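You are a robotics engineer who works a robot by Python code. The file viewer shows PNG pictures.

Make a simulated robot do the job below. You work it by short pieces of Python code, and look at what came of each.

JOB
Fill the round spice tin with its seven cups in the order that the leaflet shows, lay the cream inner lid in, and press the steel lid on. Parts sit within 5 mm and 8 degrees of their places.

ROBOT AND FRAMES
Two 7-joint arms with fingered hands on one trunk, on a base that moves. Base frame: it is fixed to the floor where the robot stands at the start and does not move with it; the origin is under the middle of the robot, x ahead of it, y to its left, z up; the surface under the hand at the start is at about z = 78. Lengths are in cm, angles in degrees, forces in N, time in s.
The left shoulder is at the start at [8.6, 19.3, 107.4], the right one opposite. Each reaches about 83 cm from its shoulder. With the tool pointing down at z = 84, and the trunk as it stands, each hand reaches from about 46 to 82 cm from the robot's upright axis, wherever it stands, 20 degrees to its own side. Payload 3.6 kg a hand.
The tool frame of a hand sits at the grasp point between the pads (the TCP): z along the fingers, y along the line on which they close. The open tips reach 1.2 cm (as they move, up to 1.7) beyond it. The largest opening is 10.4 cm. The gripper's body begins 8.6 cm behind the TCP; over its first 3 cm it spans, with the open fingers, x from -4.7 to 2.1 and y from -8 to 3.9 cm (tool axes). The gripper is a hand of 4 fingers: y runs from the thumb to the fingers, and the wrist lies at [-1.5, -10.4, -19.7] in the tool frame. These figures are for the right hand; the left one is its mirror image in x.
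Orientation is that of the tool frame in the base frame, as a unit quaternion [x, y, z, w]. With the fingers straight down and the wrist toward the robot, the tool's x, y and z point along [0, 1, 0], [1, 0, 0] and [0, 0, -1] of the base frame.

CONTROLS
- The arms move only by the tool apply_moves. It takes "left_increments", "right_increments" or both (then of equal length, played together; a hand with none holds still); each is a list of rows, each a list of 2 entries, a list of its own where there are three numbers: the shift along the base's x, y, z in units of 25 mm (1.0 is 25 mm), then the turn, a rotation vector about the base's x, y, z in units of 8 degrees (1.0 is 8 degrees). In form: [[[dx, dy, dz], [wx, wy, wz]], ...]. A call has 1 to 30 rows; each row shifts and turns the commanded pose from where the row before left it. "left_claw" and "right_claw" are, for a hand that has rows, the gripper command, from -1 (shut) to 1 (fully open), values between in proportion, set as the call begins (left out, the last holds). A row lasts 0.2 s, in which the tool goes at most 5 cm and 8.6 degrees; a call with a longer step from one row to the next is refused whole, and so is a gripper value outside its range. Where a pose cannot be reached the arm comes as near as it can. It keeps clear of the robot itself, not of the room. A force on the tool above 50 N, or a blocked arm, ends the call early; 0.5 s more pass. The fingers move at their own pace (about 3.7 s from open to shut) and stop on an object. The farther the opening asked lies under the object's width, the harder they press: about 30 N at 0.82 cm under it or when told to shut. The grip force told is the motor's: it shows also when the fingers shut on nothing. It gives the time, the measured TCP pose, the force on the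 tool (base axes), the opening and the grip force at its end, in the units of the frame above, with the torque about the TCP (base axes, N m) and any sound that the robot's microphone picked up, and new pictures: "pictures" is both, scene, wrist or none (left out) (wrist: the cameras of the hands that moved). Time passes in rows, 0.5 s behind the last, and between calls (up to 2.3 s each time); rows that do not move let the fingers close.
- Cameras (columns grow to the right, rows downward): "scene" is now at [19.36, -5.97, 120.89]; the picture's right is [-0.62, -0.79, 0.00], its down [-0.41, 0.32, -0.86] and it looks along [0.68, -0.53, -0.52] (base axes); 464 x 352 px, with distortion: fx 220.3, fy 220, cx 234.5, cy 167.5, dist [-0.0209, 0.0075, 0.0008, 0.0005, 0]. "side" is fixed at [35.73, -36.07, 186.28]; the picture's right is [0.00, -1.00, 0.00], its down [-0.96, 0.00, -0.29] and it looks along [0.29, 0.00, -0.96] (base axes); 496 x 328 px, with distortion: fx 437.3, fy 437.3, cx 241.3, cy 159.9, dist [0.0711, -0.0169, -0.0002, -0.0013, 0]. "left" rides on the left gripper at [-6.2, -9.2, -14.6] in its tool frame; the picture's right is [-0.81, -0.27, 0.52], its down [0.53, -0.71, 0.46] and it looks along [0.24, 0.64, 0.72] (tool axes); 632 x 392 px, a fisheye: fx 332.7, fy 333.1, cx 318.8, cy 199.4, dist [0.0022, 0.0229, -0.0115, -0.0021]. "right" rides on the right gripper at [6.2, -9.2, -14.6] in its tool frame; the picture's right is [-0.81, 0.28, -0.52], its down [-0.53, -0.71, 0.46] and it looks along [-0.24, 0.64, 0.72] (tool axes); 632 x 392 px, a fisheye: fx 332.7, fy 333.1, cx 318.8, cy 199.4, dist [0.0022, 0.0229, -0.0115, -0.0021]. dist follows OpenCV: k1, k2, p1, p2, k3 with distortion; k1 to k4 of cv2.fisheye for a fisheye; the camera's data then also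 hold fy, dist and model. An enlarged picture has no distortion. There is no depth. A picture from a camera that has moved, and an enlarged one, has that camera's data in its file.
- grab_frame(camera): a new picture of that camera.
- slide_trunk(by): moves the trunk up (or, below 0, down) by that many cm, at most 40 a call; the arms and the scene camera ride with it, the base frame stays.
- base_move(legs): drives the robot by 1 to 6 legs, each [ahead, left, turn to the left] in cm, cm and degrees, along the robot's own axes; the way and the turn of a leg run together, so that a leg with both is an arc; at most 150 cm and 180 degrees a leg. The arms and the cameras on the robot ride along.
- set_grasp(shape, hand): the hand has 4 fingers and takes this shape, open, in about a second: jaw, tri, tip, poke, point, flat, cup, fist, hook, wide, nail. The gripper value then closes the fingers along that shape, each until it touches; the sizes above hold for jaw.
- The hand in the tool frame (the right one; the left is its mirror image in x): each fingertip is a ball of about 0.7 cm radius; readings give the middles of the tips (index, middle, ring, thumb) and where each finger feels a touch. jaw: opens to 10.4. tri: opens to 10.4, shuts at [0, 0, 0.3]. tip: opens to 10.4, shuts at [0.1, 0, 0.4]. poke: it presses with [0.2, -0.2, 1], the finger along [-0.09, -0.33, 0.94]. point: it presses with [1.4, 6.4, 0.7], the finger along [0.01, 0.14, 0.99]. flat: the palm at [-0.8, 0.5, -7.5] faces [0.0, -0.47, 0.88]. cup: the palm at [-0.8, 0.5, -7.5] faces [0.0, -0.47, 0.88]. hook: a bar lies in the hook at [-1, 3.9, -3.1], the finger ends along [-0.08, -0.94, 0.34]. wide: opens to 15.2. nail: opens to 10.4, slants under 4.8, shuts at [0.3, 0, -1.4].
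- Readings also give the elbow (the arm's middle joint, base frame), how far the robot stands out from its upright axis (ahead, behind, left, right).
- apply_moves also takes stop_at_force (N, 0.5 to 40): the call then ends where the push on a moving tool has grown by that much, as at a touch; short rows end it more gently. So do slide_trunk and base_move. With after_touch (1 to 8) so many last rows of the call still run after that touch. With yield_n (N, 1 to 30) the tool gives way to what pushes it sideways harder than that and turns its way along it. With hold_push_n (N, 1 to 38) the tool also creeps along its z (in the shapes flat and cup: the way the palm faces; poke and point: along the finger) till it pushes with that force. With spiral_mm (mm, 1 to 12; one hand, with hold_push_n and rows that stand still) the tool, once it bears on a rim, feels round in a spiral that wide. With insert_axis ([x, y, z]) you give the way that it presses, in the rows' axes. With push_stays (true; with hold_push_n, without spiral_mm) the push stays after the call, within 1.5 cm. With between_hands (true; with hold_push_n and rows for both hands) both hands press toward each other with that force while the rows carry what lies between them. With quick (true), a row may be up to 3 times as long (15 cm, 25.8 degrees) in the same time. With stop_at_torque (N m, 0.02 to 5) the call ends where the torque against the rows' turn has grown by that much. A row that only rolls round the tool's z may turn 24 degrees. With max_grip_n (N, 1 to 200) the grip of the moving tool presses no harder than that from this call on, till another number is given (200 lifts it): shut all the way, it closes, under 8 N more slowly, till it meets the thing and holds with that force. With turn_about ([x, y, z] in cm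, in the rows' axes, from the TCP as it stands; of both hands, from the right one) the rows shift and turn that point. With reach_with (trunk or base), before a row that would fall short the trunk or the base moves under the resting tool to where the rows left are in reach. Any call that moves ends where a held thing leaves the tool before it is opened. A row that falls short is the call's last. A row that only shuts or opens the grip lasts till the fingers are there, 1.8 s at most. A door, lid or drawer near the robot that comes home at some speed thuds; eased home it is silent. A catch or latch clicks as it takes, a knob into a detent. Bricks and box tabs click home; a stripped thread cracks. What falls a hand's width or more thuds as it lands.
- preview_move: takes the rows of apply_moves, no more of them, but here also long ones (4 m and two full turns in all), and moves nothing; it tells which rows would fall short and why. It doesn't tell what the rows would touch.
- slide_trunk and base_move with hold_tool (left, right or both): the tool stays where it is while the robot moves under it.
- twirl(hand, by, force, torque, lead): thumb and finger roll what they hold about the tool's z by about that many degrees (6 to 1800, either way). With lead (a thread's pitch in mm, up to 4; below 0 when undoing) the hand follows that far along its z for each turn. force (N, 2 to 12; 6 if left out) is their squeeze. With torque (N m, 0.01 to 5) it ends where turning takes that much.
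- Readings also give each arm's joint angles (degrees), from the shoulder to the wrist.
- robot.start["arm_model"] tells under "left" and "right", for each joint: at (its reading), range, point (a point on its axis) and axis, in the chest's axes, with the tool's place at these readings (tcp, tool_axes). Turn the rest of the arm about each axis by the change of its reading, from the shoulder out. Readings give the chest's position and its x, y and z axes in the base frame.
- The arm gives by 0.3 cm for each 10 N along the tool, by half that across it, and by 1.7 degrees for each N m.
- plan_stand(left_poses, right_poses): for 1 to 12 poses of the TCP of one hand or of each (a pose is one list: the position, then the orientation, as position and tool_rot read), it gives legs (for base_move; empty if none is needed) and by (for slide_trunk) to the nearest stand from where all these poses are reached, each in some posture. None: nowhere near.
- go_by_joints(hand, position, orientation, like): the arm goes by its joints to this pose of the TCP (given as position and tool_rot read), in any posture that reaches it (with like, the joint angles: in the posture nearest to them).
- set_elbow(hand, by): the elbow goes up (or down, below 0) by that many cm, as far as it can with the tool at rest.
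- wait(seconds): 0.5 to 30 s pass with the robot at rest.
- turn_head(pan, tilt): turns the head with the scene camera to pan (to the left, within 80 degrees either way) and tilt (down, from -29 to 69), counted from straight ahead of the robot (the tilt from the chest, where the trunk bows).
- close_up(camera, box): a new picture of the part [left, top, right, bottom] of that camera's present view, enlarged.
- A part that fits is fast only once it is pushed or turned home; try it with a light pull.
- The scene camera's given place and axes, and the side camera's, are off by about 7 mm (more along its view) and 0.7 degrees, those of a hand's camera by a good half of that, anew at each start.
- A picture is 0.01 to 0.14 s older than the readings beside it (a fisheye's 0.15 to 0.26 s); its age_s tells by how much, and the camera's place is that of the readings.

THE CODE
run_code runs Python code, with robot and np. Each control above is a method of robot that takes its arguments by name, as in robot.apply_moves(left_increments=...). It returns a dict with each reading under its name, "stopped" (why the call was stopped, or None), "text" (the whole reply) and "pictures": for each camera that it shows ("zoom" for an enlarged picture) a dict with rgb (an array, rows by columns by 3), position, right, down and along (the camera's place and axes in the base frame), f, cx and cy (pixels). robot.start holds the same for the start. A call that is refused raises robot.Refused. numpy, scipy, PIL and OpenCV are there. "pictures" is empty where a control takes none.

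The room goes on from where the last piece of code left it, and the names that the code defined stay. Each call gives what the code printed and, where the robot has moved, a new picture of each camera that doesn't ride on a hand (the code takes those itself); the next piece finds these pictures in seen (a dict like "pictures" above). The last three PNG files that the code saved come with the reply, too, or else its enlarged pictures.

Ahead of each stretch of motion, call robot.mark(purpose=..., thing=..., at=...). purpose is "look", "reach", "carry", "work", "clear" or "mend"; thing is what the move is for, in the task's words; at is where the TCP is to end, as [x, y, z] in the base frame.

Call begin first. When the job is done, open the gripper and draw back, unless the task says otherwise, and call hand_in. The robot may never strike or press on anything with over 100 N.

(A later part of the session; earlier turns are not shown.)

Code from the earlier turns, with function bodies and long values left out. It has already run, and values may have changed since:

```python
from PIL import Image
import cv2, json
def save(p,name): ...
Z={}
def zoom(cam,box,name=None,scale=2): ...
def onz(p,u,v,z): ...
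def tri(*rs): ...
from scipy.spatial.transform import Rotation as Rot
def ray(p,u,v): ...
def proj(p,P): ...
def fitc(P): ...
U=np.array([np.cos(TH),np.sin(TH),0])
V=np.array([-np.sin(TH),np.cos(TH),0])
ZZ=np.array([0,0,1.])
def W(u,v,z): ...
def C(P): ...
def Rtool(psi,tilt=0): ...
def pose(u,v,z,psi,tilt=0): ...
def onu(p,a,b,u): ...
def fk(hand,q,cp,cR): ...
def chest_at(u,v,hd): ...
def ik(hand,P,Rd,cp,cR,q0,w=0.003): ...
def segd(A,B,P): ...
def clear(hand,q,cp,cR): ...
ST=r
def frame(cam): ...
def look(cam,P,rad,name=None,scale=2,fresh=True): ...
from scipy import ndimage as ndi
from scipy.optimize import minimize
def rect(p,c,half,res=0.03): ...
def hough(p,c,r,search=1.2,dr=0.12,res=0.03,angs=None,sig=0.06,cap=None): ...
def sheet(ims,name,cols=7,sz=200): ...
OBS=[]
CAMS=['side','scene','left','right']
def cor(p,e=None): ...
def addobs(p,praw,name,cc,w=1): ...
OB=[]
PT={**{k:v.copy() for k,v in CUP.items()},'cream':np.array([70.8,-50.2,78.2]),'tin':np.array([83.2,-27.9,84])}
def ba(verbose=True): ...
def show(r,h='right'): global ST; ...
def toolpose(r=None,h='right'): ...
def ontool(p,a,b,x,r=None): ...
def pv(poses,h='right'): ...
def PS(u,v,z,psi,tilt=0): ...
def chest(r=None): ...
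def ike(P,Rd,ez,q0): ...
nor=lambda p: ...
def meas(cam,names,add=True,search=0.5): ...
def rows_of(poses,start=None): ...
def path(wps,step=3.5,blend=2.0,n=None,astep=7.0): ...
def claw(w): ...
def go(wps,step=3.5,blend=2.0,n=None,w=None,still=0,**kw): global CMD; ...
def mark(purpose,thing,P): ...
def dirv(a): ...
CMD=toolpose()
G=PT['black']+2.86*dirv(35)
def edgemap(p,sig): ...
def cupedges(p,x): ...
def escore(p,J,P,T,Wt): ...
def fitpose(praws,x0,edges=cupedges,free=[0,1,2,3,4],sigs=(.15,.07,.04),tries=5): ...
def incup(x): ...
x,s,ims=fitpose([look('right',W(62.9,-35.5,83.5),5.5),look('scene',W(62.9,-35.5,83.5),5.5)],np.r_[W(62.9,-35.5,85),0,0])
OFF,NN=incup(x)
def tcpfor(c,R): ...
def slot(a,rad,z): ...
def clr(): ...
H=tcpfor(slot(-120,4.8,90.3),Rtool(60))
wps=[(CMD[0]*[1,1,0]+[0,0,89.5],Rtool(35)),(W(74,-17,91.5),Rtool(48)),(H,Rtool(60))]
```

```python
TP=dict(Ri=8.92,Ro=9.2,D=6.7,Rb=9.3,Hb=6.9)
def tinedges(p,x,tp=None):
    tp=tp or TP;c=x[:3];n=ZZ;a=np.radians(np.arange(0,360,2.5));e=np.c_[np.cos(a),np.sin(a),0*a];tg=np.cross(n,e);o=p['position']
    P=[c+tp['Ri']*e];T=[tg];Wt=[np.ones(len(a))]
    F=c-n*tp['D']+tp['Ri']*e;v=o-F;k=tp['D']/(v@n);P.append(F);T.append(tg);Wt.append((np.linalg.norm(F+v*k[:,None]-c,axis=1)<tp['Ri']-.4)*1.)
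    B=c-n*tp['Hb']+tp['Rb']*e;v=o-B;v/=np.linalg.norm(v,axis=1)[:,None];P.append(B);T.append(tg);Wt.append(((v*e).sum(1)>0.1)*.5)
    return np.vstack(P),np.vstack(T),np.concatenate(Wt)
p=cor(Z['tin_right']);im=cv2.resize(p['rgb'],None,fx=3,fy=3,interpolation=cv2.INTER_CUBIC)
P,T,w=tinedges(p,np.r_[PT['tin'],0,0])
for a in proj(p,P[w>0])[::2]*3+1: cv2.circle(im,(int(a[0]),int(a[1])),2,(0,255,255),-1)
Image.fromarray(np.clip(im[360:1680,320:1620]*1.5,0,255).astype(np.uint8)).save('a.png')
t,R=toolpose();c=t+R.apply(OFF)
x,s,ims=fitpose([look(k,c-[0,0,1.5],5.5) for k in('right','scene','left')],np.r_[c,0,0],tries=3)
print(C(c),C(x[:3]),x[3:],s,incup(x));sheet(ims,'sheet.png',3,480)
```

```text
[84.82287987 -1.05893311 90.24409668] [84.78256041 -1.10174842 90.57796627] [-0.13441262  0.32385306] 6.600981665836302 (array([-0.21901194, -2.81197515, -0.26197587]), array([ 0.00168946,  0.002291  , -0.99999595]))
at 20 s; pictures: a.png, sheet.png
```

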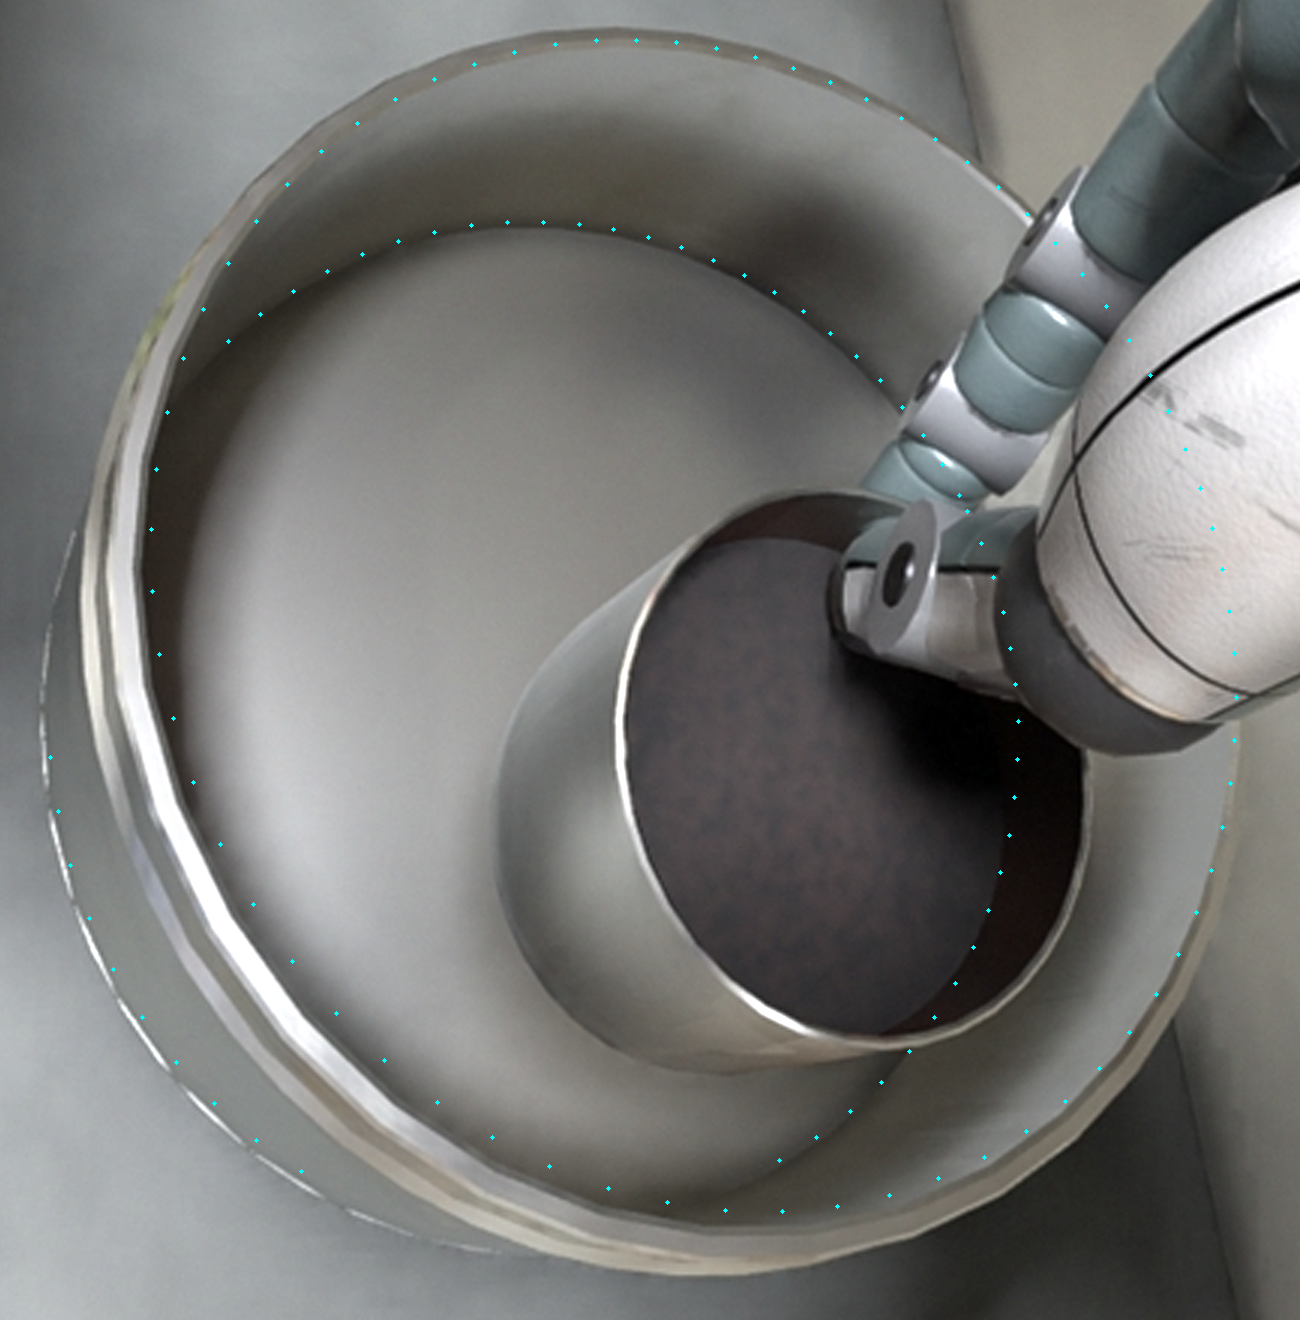

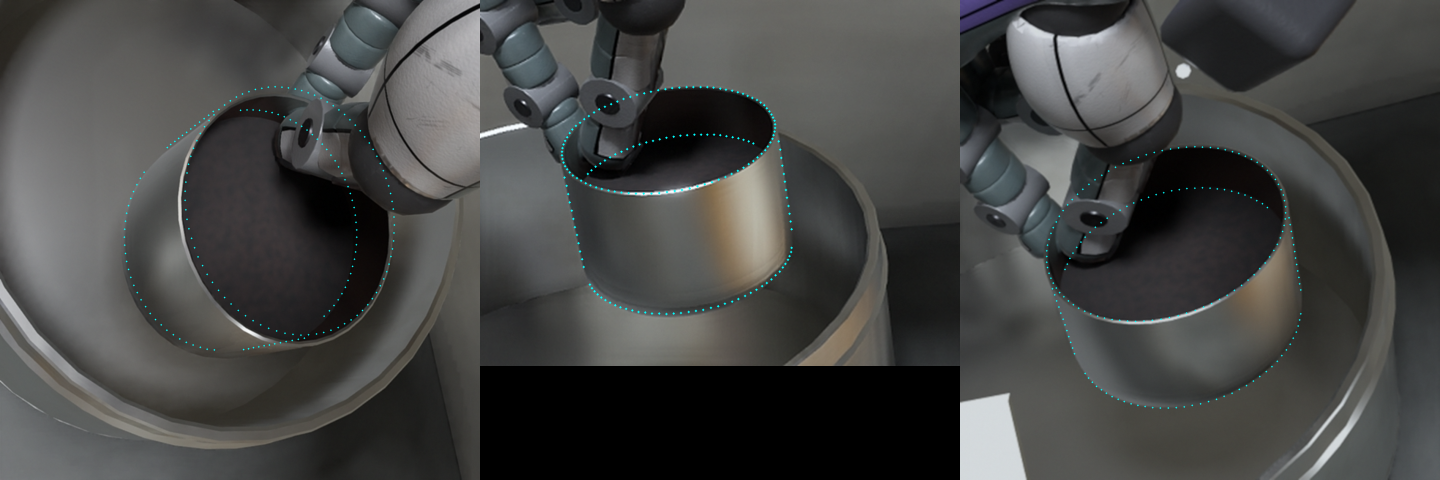

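```python
pR=cor(Z['tin_right']);cv=lambda a,b:((a+320-1)/3,(b+360-1)/3)
rimpts=[(620,48),(480,62),(385,103),(300,166),(208,290),(150,450),(141,600),(172,770),(243,915),(345,1045),(470,1150),(600,1207),(740,1227),(880,1205),(1010,1148),(1130,1035),(1205,890),(760,63),(900,122),(990,187)]
flpts=[(305,285),(400,244),(520,228),(650,242),(775,298),(880,387),(905,1060),(850,1125),(780,1175),(700,1210)]
for z in (84.8,85,85.2): print(z,fitc(C([onz(pR,*cv(*q),z) for q in rimpts])))
for z in (78,78.3,78.6): print(z,fitc(C([onz(pR,*cv(*q),z) for q in flpts])))
PT['held1']=c.copy()
ims=[]
for k in CAMS: ims+=meas(k,['held1'],search=.7)
OB[:]=[o for o in OB if o['name']!='tin']
cc=fitc([onz(pR,*cv(*q),85) for q in rimpts])[0];addobs(pR,Z['tin_right'],'tin',np.r_[cc,85])
for o in OBS:
    if o['name']=='tin':
        p=cor(o['p'])
        xx,s,im=fitpose([o['p']],np.r_[cc,85,0,0],edges=lambda p,x:tinedges(p,x,dict(Ri=9.0,D=6.7,Rb=9.38,Hb=6.95)),free=[0,1],tries=2);ims+=im
        print(o['cam'],C(xx[:3]));addobs(p,o['p'],'tin',xx[:3],.6)
sheet(ims,'sheet.png',4,350);ba()
for tg in [(88.9,5.8,82.3,60),(90.4,2.1,82.3,22),(82.5,5.7,82.3,65)]:
    print(tg,pv([PS(*tg)]).split('\n')[0])
```

```text
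84.8 (array([87.23,  2.97]), np.float64(8.98), array([-0.09,  0.03,  0.02,  0.02, -0.03, -0.01, -0.01,  0.01, -0.02,
       -0.02,  0.05,  0.05,  0.02, -0.04, -0.02, -0.01,  0.01,  0.01,
        0.03,  0.01]))
85 (array([87.11,  2.9 ]), np.float64(8.89), array([-0.09,  0.03,  0.02,  0.02, -0.03, -0.01, -0.01,  0.01, -0.02,
       -0.02,  0.05,  0.04,  0.02, -0.04, -0.02, -0.01,  0.01,  0.01,
        0.03,  0.01]))
85.2 (array([87.  ,  2.83]), np.float64(8.8), array([-0.09,  0.03,  0.02,  0.02, -0.02, -0.01, -0.01,  0.01, -0.02,
       -0.02,  0.05,  0.04,  0.02, -0.04, -0.02, -0.01,  0.01,  0.01,
        0.03,  0.01]))
78 (array([87.28,  2.94]), np.float64(9.04), array([-0.  ,  0.  , -0.05,  0.03,  0.02,  0.  , -0.08,  0.02,  0.03,
        0.02]))
78.3 (array([87.15,  2.87]), np.float64(8.93), array([-0.  ,  0.  , -0.05,  0.03,  0.02,  0.  , -0.08,  0.02,  0.03,
        0.02]))
78.6 (array([87.02,  2.79]), np.float64(8.83), array([-0.  ,  0.  , -0.05,  0.03,  0.02,  0.  , -0.08,  0.02,  0.03,
        0.02]))
side held1 [85.05 -1.   90.24] d [0.22 0.06] 2.834 2.46
scene held1 [85.36 -0.99 90.24] d [0.54 0.06] 2.852 2.82
left held1 [85.06 -1.06 90.24] d [0.24 0.  ] 2.887 2.89
right held1 [84.82 -1.23 90.24] d [-0.   -0.17] 2.868 2.87
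side [87.35824585  3.03430133 85.        ]
scene [87.10876942  3.04436433 85.        ]
left [87.36815305  3.21832912 85.        ]
right [87.15349831  2.76974097 85.        ]
side [-0.05  0.32 -0.15  0.14  0.03 -0.08] [0.42 0.46 0.15 0.25 0.22 0.1 ]
scene [ 0.23  0.11  0.98  0.4   0.71 -0.44] [0.14 0.14 0.09 0.17 0.15 0.09]
left [ 0.28 -0.34  0.09  0.04  0.26 -0.17] [0.18 0.19 0.14 0.17 0.22 0.17]
right [-0.32  0.21 -0.32  0.04  0.21 -0.04] [0.07 0.09 0.12 0.07 0.06 0.09]
yellow [ 70.46 -15.53  83.12] [0.09 0.08 0.1 ]
green [ 62.11 -16.88  83.12] [0.08 0.08 0.1 ]
orange [ 61.52 -25.72  83.12] [0.08 0.09 0.1 ]
red [ 70.42 -32.57  83.12] [0.09 0.09 0.11]
black [ 62.43 -35.46  83.12] [0.08 0.09 0.1 ]
brown [ 61.32 -44.38  83.12] [0.08 0.11 0.11]
white [ 61.83 -53.58  83.12] [0.09 0.13 0.11]
cream [ 83.52 -22.04  79.2 ] [0.12 0.09 0.15]
tin [87.25  2.97 84.81] [0.14 0.07 0.16]
held1 [84.69 -1.24 90.54] [0.13 0.07 0.14]
rms 0.87 [('right', 'green', 2.3), ('right', 'i1', 2.1)]
(88.9, 5.8, 82.3, 60) right hand would fall short: row 1 (row 1: joint 2 at its end (1 is at the shoulder); short by 5.9 cm and 0.0 degrees; another posture of the arm reaches the last pose; with reach_with the robot looks for a place from which the rows are in reach)
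(90.4, 2.1, 82.3, 22) right hand would fall short: row 1 (row 1: joint 2 at its end (1 is at the shoulder); short by 2.4 cm and 10.0 degrees; another posture of the arm reaches the last pose; with reach_with the robot looks for a place from which the rows are in reach)
(82.5, 5.7, 82.3, 65) every row is in reach
at 20 s; pictures: scene, side, sheet.png
```

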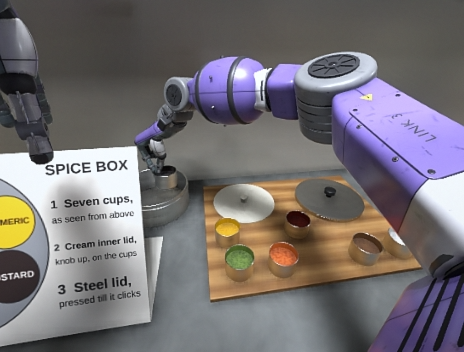

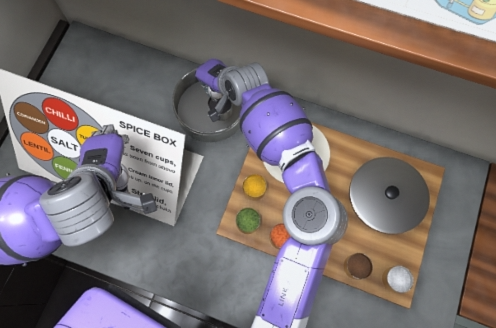

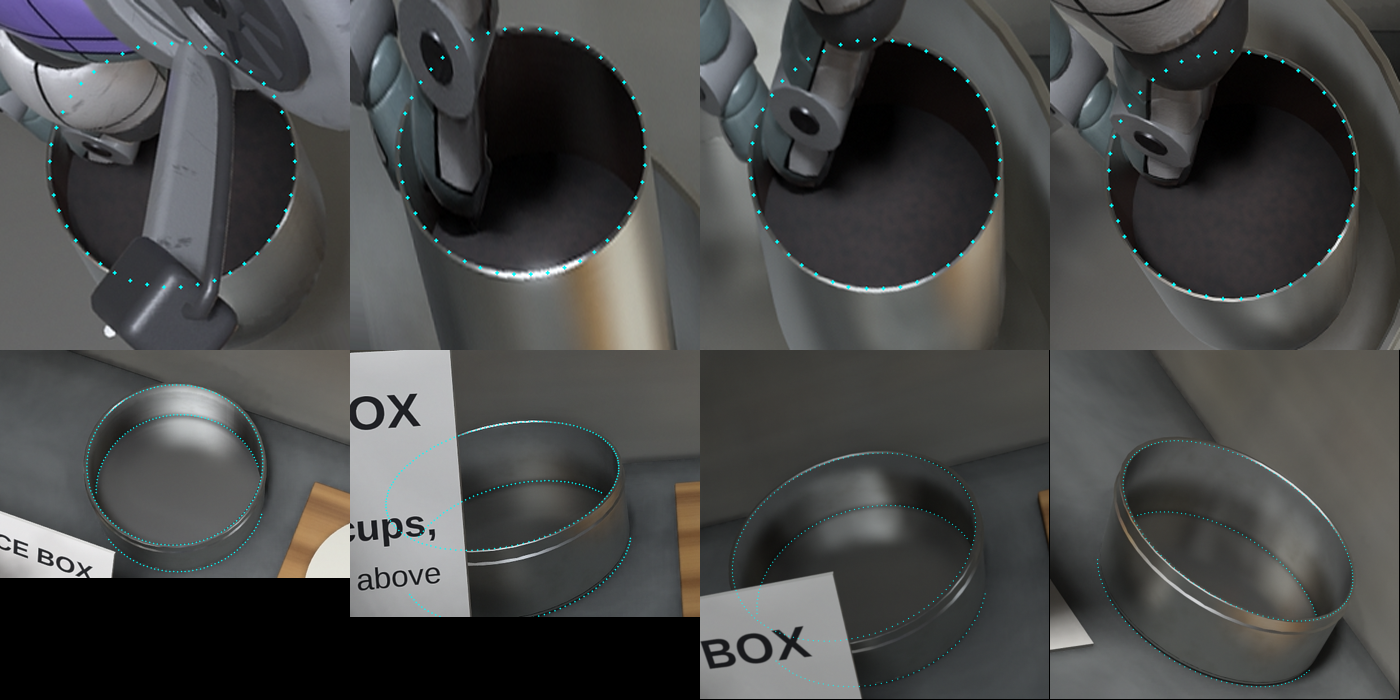

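```python
TP.update(Ri=8.98,D=6.68,Rb=9.38,Hb=6.93)
def held(cams=('right','scene','left'),tries=3,name='sheet.png',free=[0,1,2,3,4]):
    global OFF,NN
    t,R=toolpose();c=t+R.apply(OFF)
    x,s,ims=fitpose([look(k,c-[0,0,1.5],5.5) for k in cams],np.r_[c,0,0],tries=tries,free=free)
    OFF,NN=incup(x);print('held',C(x[:3]).round(2),'tilt',x[3:].round(1),round(s,2),'OFF',OFF.round(2),'polar',polar(x[:3]))
    if name: sheet(ims,name,len(ims),400)
    return x
def polar(P,c=None):
    d=C(P-(PT['tin'] if c is None else c));return round(float(np.hypot(d[0],d[1])),2),round(float(np.degrees(np.arctan2(d[1],d[0]))),1)
def tinfit(cam='right',free=[0,1],name=None,rad=13):
    x,s,im=fitpose([look(cam,PT['tin']-[0,0,2],rad)],np.r_[PT['tin'],0,0],edges=tinedges,free=free,tries=2,sigs=(.08,.04))
    print('tin by',cam,C(x[:3]).round(2),round(s,2))
    if name: sheet(im,name,1,800)
    return x[:3]
x=held(name=None)
FL=PT['tin'][2]-TP['D'];ZC=FL+4.1
r=go([(tcpfor(slot(-120,5.2,86),Rtool(60)),Rtool(60)),(tcpfor(slot(-120,5.75,ZC+0.6),Rtool(60)),Rtool(60))],step=2)
x=held();tinfit('left');tinfit('side');tinfit('right',name='a.png')
```

```text
held [84.72 -1.24 90.5 ] tilt [-0.3  0.5] 7.29 OFF [-0.23 -2.96 -0.18] polar (4.91, -121.0)
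t 21.3 uvz [85.61  0.64 82.62] psi 60.2 zaxis [-0.002  0.    -1.   ] F [ 0.5  0.2 -1.3] T [0.06, 0.05, 0.0] w 0.0 gf 17.6 stopped None
  tips [[0.18, 0.39, 0.36], [-0.93, -0.26, -5.88], [-2.54, -0.38, -6.54], [0.02, -0.64, 0.23]] q [-47.0, 143.6, 60.5, 62.7, 117.8, -36.2, -15.3] elbow [ 62.  -29.2 110.3] chest [14.57, -17.75, 108.56]
  > right_touch: [[0.14, 0.01, 0.37], -, -, [0.04, -0.17, 0.28]]
  > right joints allow a turn about the tool's z of: [10.0, -20.0]
  > stops so far: 1
  err [-0.05 -0.03 -0.02] [0.01 0.11 0.19]
held [84.47 -1.76 82.56] tilt [ 1.8 -0.5] 5.22 OFF [-0.21 -2.65  0.06] polar (5.49, -120.4)
tin by left [87.34  3.05 84.81] 1.54
tin by side [87.25  2.9  84.81] 2.39
tin by right [87.1   3.03 84.81] 1.88
at 21 s; pictures: scene, side, sheet.png, a.png
```

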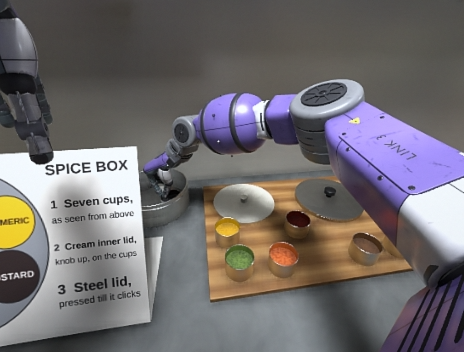

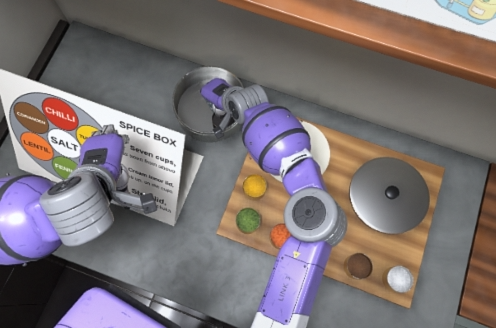

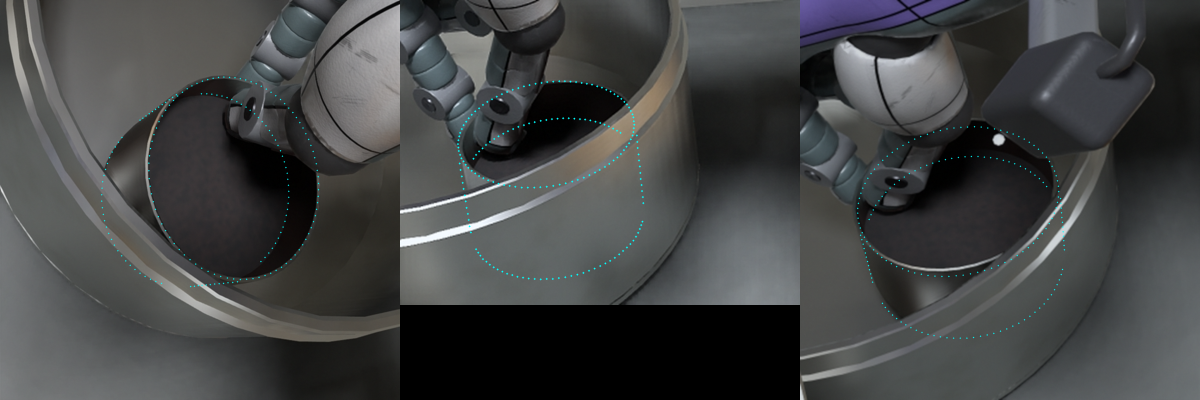

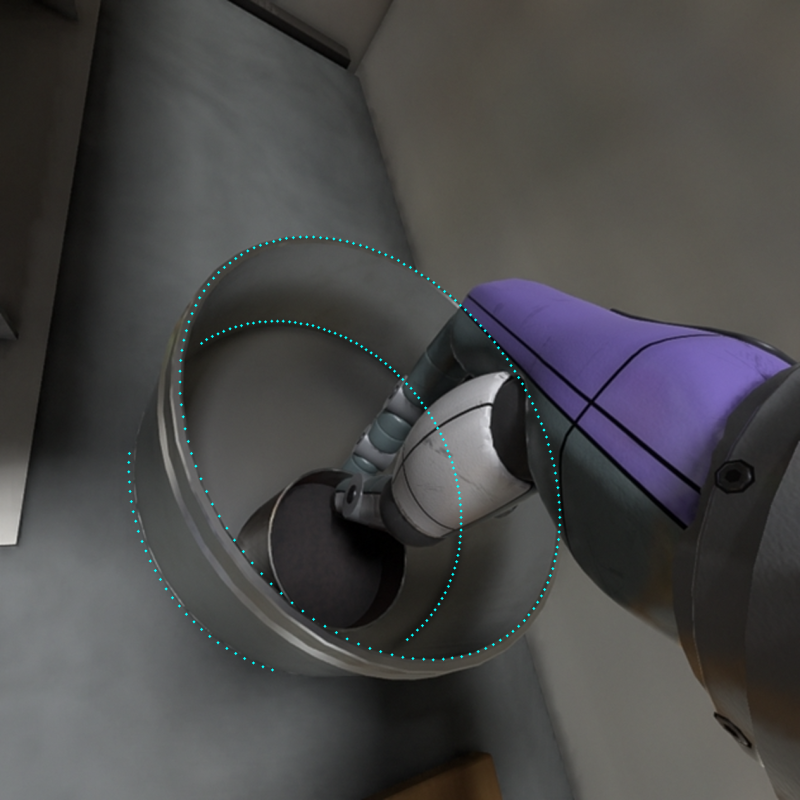

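```python
OFF=np.array([-0.23,-2.96,-0.18])
r=go([(tcpfor(slot(-120,6.03,ZC+0.35),Rtool(60)),Rtool(60)),(tcpfor(slot(-120,6.03,ZC-0.4),Rtool(60)),Rtool(60))],n=7,blend=.1,stop_at_force=2.5)
t,R=toolpose();PT['h']=t+R.apply(OFF);ims=[]
for k in ('left','side','right'): ims+=meas(k,['h'],add=False)
print(polar(PT.pop('h')))
sheet(ims,'sheet.png',3,400)
```

```text
t 22.9 uvz [85.46  0.32 82.22] psi 60.0 zaxis [-0.002  0.002 -1.   ] F [-0.3  0.4  0.5] T [0.03, 0.01, 0.0] w 0.0 gf 17.4 stopped stopped in row 6 (right hand): the force on the tool changed by as much as was asked; the commanded pose now lies on the row's line, as far along as the tool got
  tips [[0.18, 0.39, 0.36], [-0.93, -0.26, -5.88], [-2.54, -0.38, -6.54], [0.02, -0.64, 0.23]] q [-47.2, 143.1, 60.4, 63.2, 117.6, -35.7, -15.3] elbow [ 61.8 -28.8 110. ] chest [14.55, -17.74, 108.56]
  > right_touch: [[0.08, 0.04, 0.42], -, -, [0.01, -0.3, 0.24]]
  > right joints allow a turn about the tool's z of: [10.0, -20.0]
  > stops so far: 1
  > stopped in row 6 (right hand): the force on the tool changed by as much as was asked; the commanded pose now lies on the row's line, as far along as the tool got
  err [0. 0. 0.] [0. 0. 0.]
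left h [84.22 -2.08 82.4 ] d [0.04 0.28] 2.838 2.11
side h [84.05 -2.13 82.4 ] d [-0.13  0.23] 2.796 2.38
right h [84.14 -2.18 82.4 ] d [-0.05  0.18] 2.834 2.43
(6.15, -119.9)
at 23 s; pictures: scene, side, sheet.png
```

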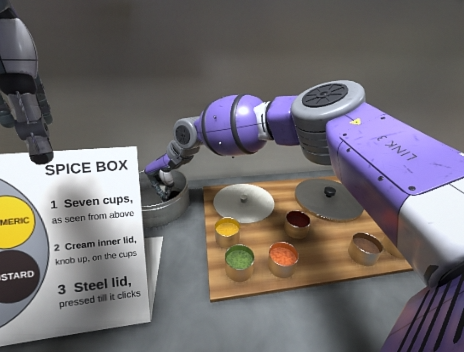

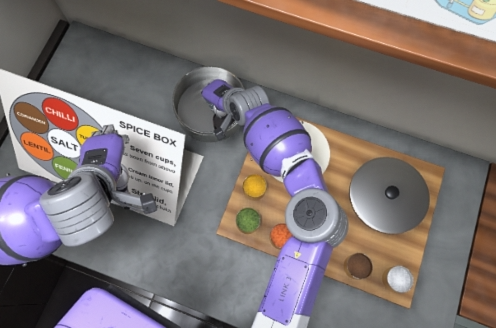

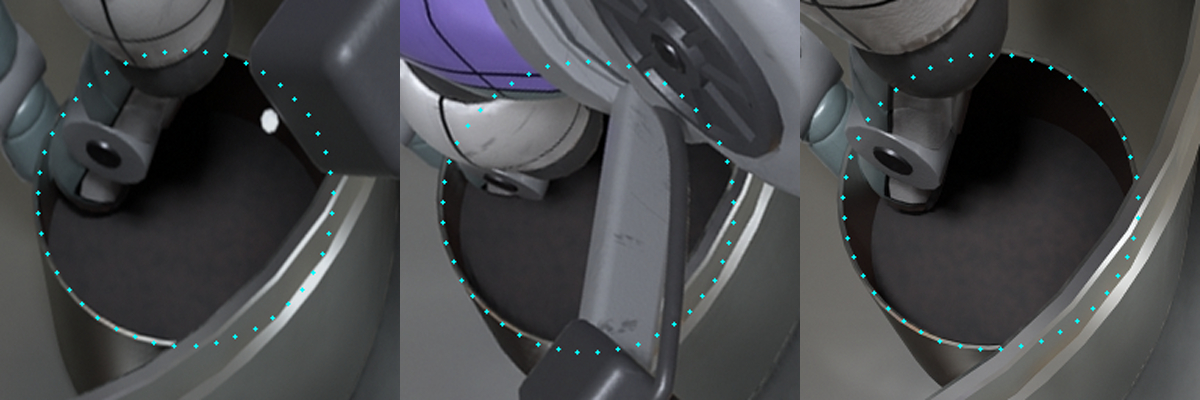

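```python
def RT(psi,roll=0): return Rtool(psi)*Rot.from_rotvec([0,-np.radians(roll),0])
print(C(RT(90,15).apply([-1.5,-10.4,-19.7])))
LT=W(70.4,0.1,103.9);LB=W(55.6,0.4,78.2)
LP=np.array([LB+(LT-LB)*a+V*b for a in np.linspace(0,1,32) for b in np.arange(0,25,1.)])
def clear(hand,q,cp,cR):
    p,R,pts=fk(hand,q,cp,cR);cam=p+R@np.array([6.5,-10.2,-15.7])
    ax=pts[4]-pts[5];ax/=np.linalg.norm(ax)
    return dict(fore=round(float(segd(pts[5]+9*ax,pts[5]+15*ax,LP))-6.2,1),wrist=round(float(segd(pts[5],p+R@np.array([-1.3,0,-9]),LP))-5,1),cam=round(float(np.linalg.norm(LP-cam,axis=1).min())-2.4,1),wall=round(float(98.5-pts[5]@U)-5,1))
cpl=Rot.from_euler('z',-8.7,degrees=True).apply(np.array(ST['chest position'])-[7.82,-18.61,0])
def tg(a,psi,roll,out,z=82.2,rad=6.05): 
    P=slot(a,rad,z)+(2.9 if out=='i' else -2.8)*dirv(psi);return P,RT(psi,roll)
def pk(nm,psi,roll,out): return PT[nm]+(2.86 if out=='i' else -2.86)*dirv(psi),RT(psi,roll)
for st in [(13.9,-14.7,46),(13.7,-19,47)]:
    cp,cR=chest_at(*st);print(st)
    for nm,t in [('fen',(180,65,0,'i')),('fenH',(180,65,0,'i',90,4)),('tur',(-60,85,12,'i')),('len',(120,100,12,'t')),('lenH',(120,100,12,'t',90,4.5)),('chi',(0,20,0,'t')),('cor',(60,60,0,'t')),('corH',(60,60,0,'t',90)),('s30',(0,30,0,'i',82.2,0)),('s90',(0,90,12,'i',82.2,0))]:
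        q,e=ik('right',*tg(*t),cp,cR,np.array([-47,140,60,63,117,-36,-15.]),w=.002)
        print(nm,q.round(0),round(e,2),clear('right',q,cp,cR),C(fk('right',q,cp,cR)[2][3]).round(0))
    for t in [('green',55,0,'i'),('yellow',65,12,'i'),('orange',55,12,'t'),('red',20,0,'t'),('brown',20,0,'t'),('white',10,0,'i')]:
        q,c,el=ike(*pk(*t),97,np.array([-9,52,58,131,73,-76,3.])) if 0 else (*ik('right',*pk(*t),cp,cR,np.array([-20,52,58,131,73,-76,3.]),w=.002),0)
        print(t,q.round(0),round(c,2),C(fk('right',q,cp,cR)[2][3]).round(0))
```

```text
[ -3.64984645 -10.4         19.41696735]
(13.9, -14.7, 46)
fen [-38. 120.  53.  82. 105. -33.  -4.] 0.0 {'fore': 7.0, 'wrist': 5.3, 'cam': 2.3, 'wall': 14.1} [ 64. -27. 111.]
fenH [-32. 121.  57.  76. 111. -45. -10.] 0.0 {'fore': 9.3, 'wrist': 7.7, 'cam': 2.0, 'wall': 12.1} [ 64. -27. 113.]
tur [-51. 120.  69.  59. 124. -44. -58.] 0.0 {'fore': 12.5, 'wrist': 14.2, 'cam': 12.7, 'wall': 6.5} [ 65. -27. 108.]
len [-52. 121.  71.  67. 125. -46. -64.] 0.0 {'fore': 8.7, 'wrist': 9.5, 'cam': 9.1, 'wall': 9.6} [ 65. -26. 108.]
lenH [-42. 120.  71.  67. 124. -55. -62.] 0.0 {'fore': 11.2, 'wrist': 9.4, 'cam': 8.3, 'wall': 8.8} [ 64. -27. 111.]
chi [-40. 125.  51.  73.  75. -43.  57.] 0.0 {'fore': 6.0, 'wrist': 6.6, 'cam': 7.9, 'wall': 12.1} [ 65. -25. 111.]
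cor [-46. 127.  59.  61. 117. -37. -17.] 0.0 {'fore': 7.8, 'wrist': 10.2, 'cam': 7.3, 'wall': 8.6} [ 65. -23. 110.]
corH [-36. 126.  58.  62. 116. -46. -14.] 0.0 {'fore': 9.5, 'wrist': 11.1, 'cam': 5.6, 'wall': 8.6} [ 64. -24. 113.]
s30 [-39. 128.  48.  72.  83. -37.  45.] 0.0 {'fore': 5.2, 'wrist': 6.5, 'cam': 6.9, 'wall': 12.0} [ 65. -23. 112.]
s90 [-51. 124.  69.  63. 122. -42. -54.] 0.0 {'fore': 8.3, 'wrist': 10.1, 'cam': 8.6, 'wall': 8.9} [ 65. -25. 108.]
('green', 55, 0, 'i') [-15.  55.  53. 141.  67. -70.  12.] 0.0 [ 45. -48.  96.]
('yellow', 65, 12, 'i') [-15.  69.  48. 128.  65. -60.   1.] 0.0 [ 51. -47. 100.]
('orange', 55, 12, 't') [-27.  25.  75. 144.  77. -71. -24.] 0.89 [ 29. -50.  94.]
('red', 20, 0, 't') [-22.  33.  75. 131.  65. -75.  10.] 0.0 [ 34. -50.  93.]
('brown', 20, 0, 't') [-29.  12.  90. 125.  84. -75. -19.] 0.0 [ 22. -48.  94.]
('white', 10, 0, 'i') [-28.  23.  91. 107.  79. -73. -18.] 0.0 [ 28. -50.  95.]
(13.7, -19, 47)
fen [-40. 126.  52.  76. 108. -32.  -3.] 0.0 {'fore': 7.0, 'wrist': 5.3, 'cam': 2.3, 'wall': 14.1} [ 65. -28. 111.]
fenH [-34. 127.  57.  70. 113. -44.  -9.] 0.0 {'fore': 9.4, 'wrist': 7.7, 'cam': 2.0, 'wall': 12.1} [ 64. -27. 114.]
tur [-53. 125.  70.  54. 124. -44. -56.] 0.0 {'fore': 12.7, 'wrist': 14.2, 'cam': 12.7, 'wall': 6.5} [ 65. -27. 108.]
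len [-53. 127.  73.  61. 125. -46. -63.] 0.0 {'fore': 8.8, 'wrist': 9.5, 'cam': 9.1, 'wall': 9.6} [ 65. -26. 108.]
lenH [-43. 125.  71.  61. 125. -55. -61.] 0.0 {'fore': 11.3, 'wrist': 9.4, 'cam': 8.3, 'wall': 8.8} [ 65. -27. 111.]
chi [-39. 133.  47.  67.  81. -41.  58.] 0.0 {'fore': 5.9, 'wrist': 6.6, 'cam': 7.9, 'wall': 12.1} [ 65. -24. 112.]
cor [-48. 133.  60.  54. 119. -38. -16.] 0.0 {'fore': 7.8, 'wrist': 10.2, 'cam': 7.3, 'wall': 8.6} [ 65. -23. 109.]
corH [-39. 132.  59.  55. 118. -46. -14.] 0.0 {'fore': 9.5, 'wrist': 11.1, 'cam': 5.6, 'wall': 8.6} [ 64. -24. 113.]
s30 [-39. 135.  44.  65.  90. -35.  44.] 0.0 {'fore': 5.1, 'wrist': 6.5, 'cam': 6.9, 'wall': 12.0} [ 64. -23. 112.]
s90 [-52. 130.  70.  57. 123. -42. -54.] 0.0 {'fore': 8.3, 'wrist': 10.1, 'cam': 8.6, 'wall': 8.9} [ 65. -25. 108.]
('green', 55, 0, 'i') [-11.  63.  46. 140.  62. -68.  23.] 0.0 [ 50. -51.  97.]
('yellow', 65, 12, 'i') [-18.  79.  47. 127.  62. -56.  13.] 0.0 [ 55. -48. 103.]
('orange', 55, 12, 't') [-25.  32.  71. 144.  74. -72. -16.] 2.25 [ 33. -54.  94.]
('red', 20, 0, 't') [-20.  36.  71. 135.  60. -78.  18.] 0.0 [ 36. -53.  93.]
('brown', 20, 0, 't') [-29.  11.  88. 133.  80. -74. -11.] 0.0 [ 22. -52.  94.]
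('white', 10, 0, 'i') [-28.  22.  89. 115.  76. -73. -10.] 0.0 [ 27. -54.  94.]
at 23 s; pictures: none, as the robot has not moved
```

```python
def release(w,wps,step=3.5,blend=2.0,**kw):
    global CMD
    P,R=CMD;start=CMD
    ps=[(P,R),(P+[0,0,.3],R),(P+[0,0,1.2],R)];CMD=ps[-1]
    ps+=path(wps,step,blend);rows=rows_of(ps,start)
    r=robot.apply_moves(right_increments=rows,right_claw=claw(w),**kw);show(r)
    CMD=toolpose(r) if r['stopped'] else ps[-1]
    t,R=toolpose(r);print('  err',C(t-CMD[0]).round(2),np.degrees(C((R*CMD[1].inv()).as_rotvec())).round(2));return r
def atz(P,z): P=np.array(P,float);P[2]=z;return P
G,RG=pk('green',55,-5,'i')
mark('clear','mustard cup',atz(G,87))
r=release(1.3,[(atz(CMD[0],88.5),CMD[1]),(W(75,-11,89),RT(57,-2)),(atz(G,87),RG)])
mark('reach','fennel cup',atz(G,83.15))
r=robot.base_move(legs=[[0,0,15]],hold_tool='right');show(r);CMD=toolpose();print(r['robot x, y, heading'])
PT['k']=W(84.14,-2.18,82.35)
ims=meas('side',['k'],add=False);tinfit('side',name='a.png');PT.pop('k')
ims+=meas('right',['green'],add=False,search=1)
ims+=meas('scene',['green','orange','red'],add=False,search=1);sheet(ims,'sheet.png',5,280)
```

```text
t 27.2 uvz [ 63.63 -14.5   87.04] psi 54.9 zaxis [-0.067  0.045 -0.997] F [-0.6 -0.3 -0.2] T [0.0, 0.0, -0.03] w 1.09 gf 0.1 stopped None
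  tips [[0.13, 1.33, 0.44], [-0.89, -0.35, -4.8], [-2.5, -0.61, -5.5], [0.1, -1.55, 0.4]] q [-9.1, 96.1, 38.9, 132.5, 78.5, -48.0, 27.5] elbow [ 50.2 -51.8 109.9] chest [14.56, -17.74, 108.56]
  > right joints allow a turn about the tool's z of: [140.0, -200.0]
  > stops so far: 1
  err [-0.12  0.04  0.04] [-0.31 -0.26 -0.14]
t 29.8 uvz [ 63.68 -14.62  86.99] psi 54.9 zaxis [-0.068  0.049 -0.996] F [-0.6 -0.7 -0.2] T [0.02, -0.02, 0.0] w 1.09 gf 0.0 stopped None
  tips [[0.13, 1.33, 0.44], [-0.89, -0.35, -4.8], [-2.5, -0.61, -5.5], [0.1, -1.55, 0.4]] q [-10.8, 59.9, 57.0, 138.2, 77.9, -73.5, 13.7] elbow [ 47.1 -48.6  96.6] chest [14.1, -16.06, 108.6]
  > stops so far: 1
[7.61, -18.53, 23.6]
side k [84.18 -2.17 82.35] d [0.04 0.01] 2.83 3.18
tin by side [87.24  2.96 84.81] 2.64
right green [ 62.25 -16.81  83.12] d [0.14 0.07] 2.865 3.19
scene green [ 62.16 -16.87  83.12] d [0.05 0.01] 2.837 3.53
scene orange [ 61.57 -25.73  83.12] d [ 0.05 -0.01] 2.816 4.14
scene red [ 70.43 -32.57  83.12] d [0.02 0.  ] 2.816 4.3
at 30 s; pictures: scene, side, a.png, sheet.png
```

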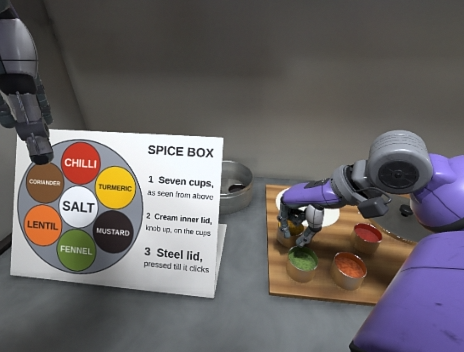

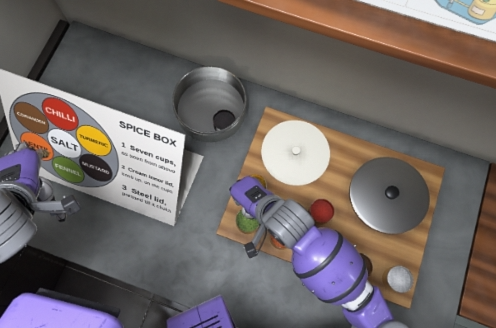

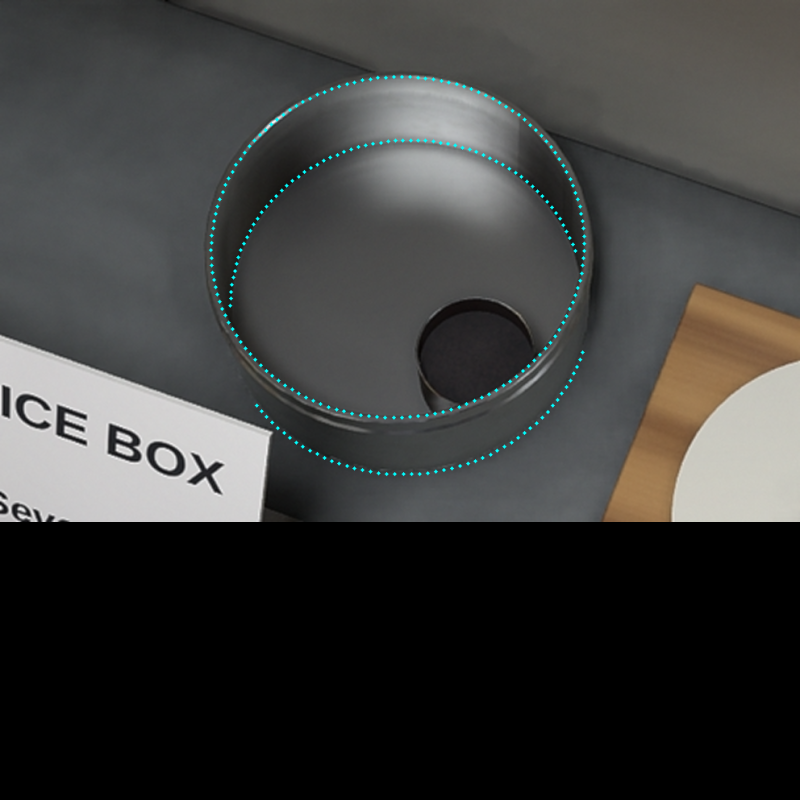

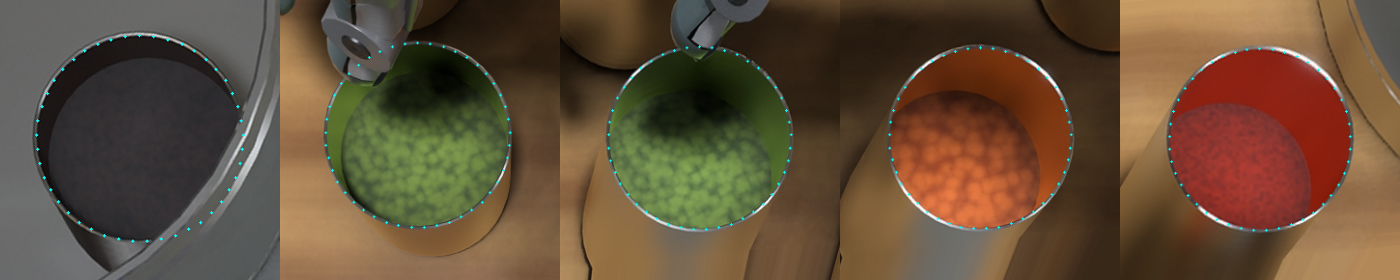

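```python
IN={'black':W(84.18,-2.17,82.35)}
def grasp(nm,psi,roll,out,z=83.13):
    global OFF,CMD
    G,RG=pk(nm,psi,roll,out);G=G-RG.apply([0.08,-0.1,0])
    r=go([(atz(G,84.6),RG),(atz(G,z),RG)],n=7,blend=.5,stop_at_force=3)
    up=[(CMD[0]+[0,0,.06],RG)] if r['stopped'] or 'right_touch' in r else []
    if CMD[0][2]>z+.25: print('HIGH STOP');return False
    r=go(up,n=1,w=0,still=3,max_grip_n=18)
    t,R=toolpose();OFF=R.inv().apply(atz(PT[nm],83.25)-t)
    x=held(('right','scene'),tries=2)
    return x
PT['green']=W(62.2,-16.84,83.12)
x=grasp('green',55,-5,'i')
```

```text
t 31.9 uvz [ 64.   -14.43  83.15] psi 54.9 zaxis [-0.07   0.049 -0.996] F [ 0.3 -0.2  0.2] T [0.0, 0.02, -0.01] w 1.09 gf 0.1 stopped None
  tips [[0.13, 1.33, 0.44], [-0.89, -0.35, -4.8], [-2.5, -0.61, -5.5], [0.1, -1.55, 0.4]] q [-12.2, 58.0, 50.0, 136.8, 72.1, -67.7, 11.7] elbow [ 46.  -49.3  96. ] chest [14.1, -16.06, 108.6]
  > right joints allow a turn about the tool's z of: [20.0, -200.0]
  > stops so far: 1
  err [0.04 0.03 0.02] [-0.05 -0.06 -0.15]
t 33.2 uvz [ 63.99 -14.43  83.13] psi 54.9 zaxis [-0.07   0.049 -0.996] F [-0.5 -0.2 -0.6] T [0.01, -0.04, 0.0] w 0.01 gf 17.6 stopped None
  tips [[0.29, 0.56, 0.38], [-0.86, -0.34, -5.28], [-2.49, -0.67, -6.03], [-0.04, -0.63, 0.22]] q [-12.2, 57.9, 50.0, 136.8, 72.1, -67.7, 11.7] elbow [ 46.  -49.3  96. ] chest [14.1, -16.06, 108.6]
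  > left_mean force: [0.23, 0.17, -0.03]
  > right_mean force: [0.03, 0.0, -0.04]
  > right_touch: [[0.12, 0.18, 0.47], -, -, [0.03, -0.13, 0.31]]
  > right joints allow a turn about the tool's z of: [20.0, -200.0]
  > stops so far: 1
  err [ 0.03  0.03 -0.  ] [-0.05 -0.06 -0.15]
held [ 63.15 -17.09  83.22] tilt [0.2 0.3] 5.92 OFF [-0.83 -2.66 -0.16] polar (31.36, -140.2)
at 33 s; pictures: scene, side, sheet.png
```

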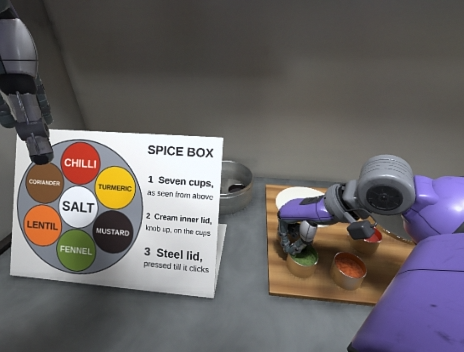

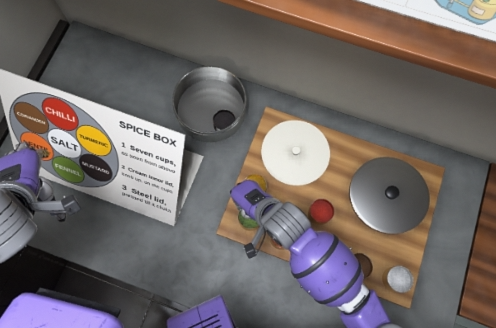

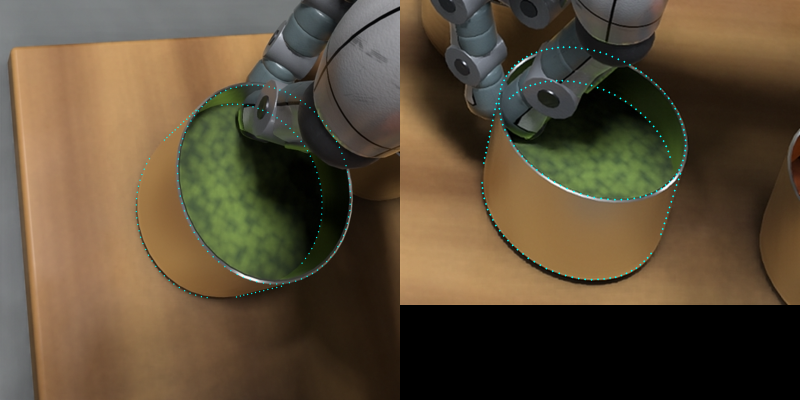

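```python
mark('carry','fennel cup',tcpfor(slot(180,6,82.35),RT(65,-5)))
r=go([(CMD[0]+[0,0,2.0],CMD[1])],n=4)
x=held(('right','scene'),tries=2)
```

```text
t 34.5 uvz [ 63.79 -14.48  85.18] psi 54.9 zaxis [-0.07   0.049 -0.996] F [ 0.2 -1.2 -1.1] T [0.02, -0.02, 0.05] w 0.01 gf 18.0 stopped None
  tips [[0.29, 0.56, 0.38], [-0.82, -0.19, -5.8], [-2.52, -0.44, -6.5], [-0.01, -0.64, 0.33]] q [-11.2, 59.1, 53.3, 137.6, 74.9, -70.7, 12.9] elbow [ 46.7 -48.7  96.2] chest [14.1, -16.07, 108.6]
  > right_touch: [[0.03, 0.11, 0.38], -, -, [-0.02, -0.18, 0.31]]
  > right joints allow a turn about the tool's z of: [20.0, -200.0]
  > stops so far: 1
  err [-0.17 -0.02  0.05] [-0.05 -0.06 -0.15]
held [ 63.1  -17.11  85.16] tilt [0.4 0.6] 6.23 OFF [-0.94 -2.55 -0.06] polar (31.41, -140.3)
at 35 s; pictures: scene, side, sheet.png
```

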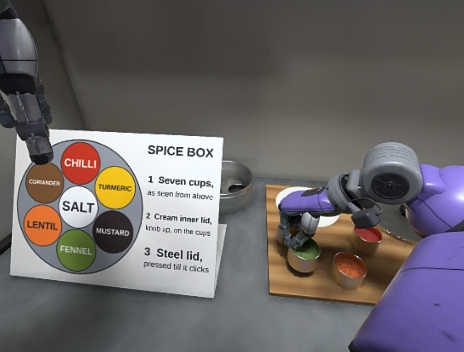

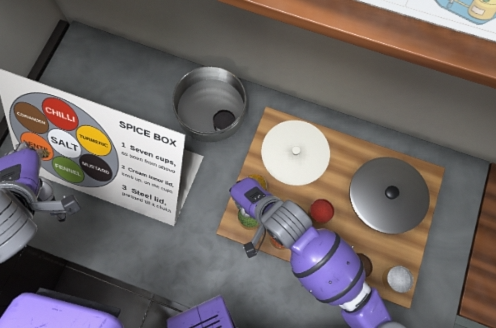

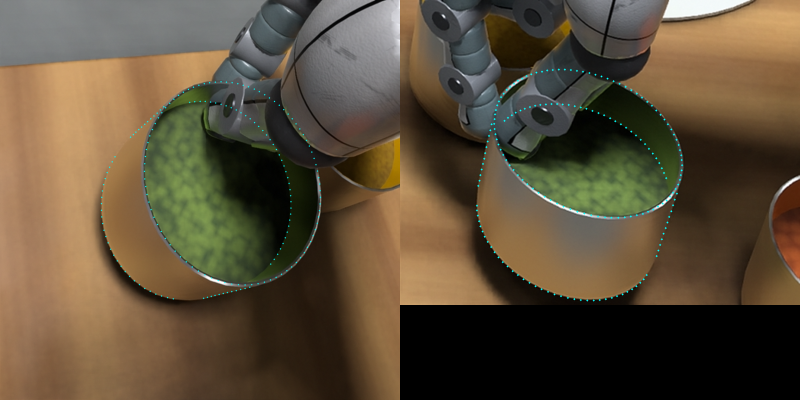

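```python
OFF=np.array([-0.89,-2.65,-0.15])
def capsule(a,b,r,n=5): return [(np.array(a)+(np.array(b)-np.array(a))*k,r) for k in np.linspace(0,1,n)]
HAND=capsule([.2,.6,.4],[.5,1.8,-.9],.75)+capsule([.5,1.8,-.9],[.9,2.9,-3.2],.85)+capsule([.9,2.9,-3.2],[1.3,3.1,-8],.9)+capsule([0,-.65,.25],[0,-2.3,-1.3],.9)+capsule([0,-2.3,-1.3],[0,-3.9,-4.4],1.1)
for xx,zz in((-1.0,-3.0),(-2.7,-3.4)): HAND+=capsule([xx,.55,zz],[xx,3.45,zz],.85)+capsule([xx,3.45,zz],[xx-.3,3.2,-8],.85)
HP=np.array([h[0] for h in HAND]);HR=np.array([h[1] for h in HAND])
def pathclear(ps):
    lf=[];tn=[]
    for P,R in ps:
        X=P+R.apply([[6.5,-10.2,-15.7],[-1.5,-10.4,-19.7],[-1.5,-7,-15.3],[3,-9,-16]])
        lf.append(min(np.linalg.norm(LP-a,axis=1).min()-b for a,b in zip(X,(2.4,5,4.5,1.5))))
        Y=P+R.apply(HP)-PT['tin'];rr=np.hypot(Y[:,0],Y[:,1]);dr=np.maximum(0,np.maximum(8.95-rr,rr-9.3))
        tn.append((np.hypot(dr,np.maximum(0,Y[:,2]))-HR).min())
    print('  path clearance leaflet',round(min(lf),1),'tin',round(min(tn),2))
    return min(lf),min(tn)
def rel(du,dv,z): return atz(PT['tin']+W(du,dv,0),z)
def cp_(du,dv,z,R): return (tcpfor(rel(du,dv,z),R),R)
ZC=82.35
Rf=RT(65,-5)
wps=[(atz(CMD[0],89.0),CMD[1]),(W(80,-6,90.6),RT(62,-5)),cp_(-2.8,1.3,90.0,Rf)]
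pathclear(path(wps));print(pv(path(wps)))
pathclear([cp_(-2.8,1.3,88,Rf),cp_(-3.8,1.2,85,Rf),cp_(-5.6,.45,83,Rf),cp_(-6.05,0,ZC,Rf)])
r=go(wps);clr()
x=held(('right','side'),tries=2);tinfit('right')
```

```text
path clearance leaflet 3.2 tin 4.47
every row is in reach
right fingertips at the last pose, as now bent (base frame): [[82.0, -22.6, 89.6], [82.6, -24.2, 95.7], [83.7, -25.6, 96.3], [81.4, -23.5, 89.7]]
  path clearance leaflet 2.4 tin 0.63
t 37.5 uvz [84.67  7.16 89.78] psi 65.1 zaxis [-0.081  0.035 -0.996] F [-0.3  0.4  0.1] T [0.02, 0.02, 0.02] w 0.01 gf 18.6 stopped None
  tips [[0.29, 0.56, 0.38], [-0.82, -0.19, -5.8], [-2.52, -0.44, -6.5], [-0.01, -0.64, 0.33]] q [-33.1, 129.0, 52.5, 66.8, 127.2, -43.9, -18.5] elbow [ 64.1 -24.9 114.1] chest [14.12, -16.06, 108.56]
  > right_touch: [[0.1, 0.13, 0.36], -, -, [0.1, -0.17, 0.33]]
  > right joints allow a turn about the tool's z of: [100.0, -40.0]
  > stops so far: 1
  err [-0.08  0.1  -0.15] [-0.09  0.09  0.13]
  clear {'fore': 9.0, 'wrist': 9.1, 'cam': 3.5, 'wall': 10.2}
held [84.37  4.39 89.88] tilt [-0.1 -0.2] 4.82 OFF [-0.87 -2.64 -0.17] polar (3.21, 153.8)
tin by right [87.28  3.09 84.81] 2.16
at 38 s; pictures: scene, side, sheet.png
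```

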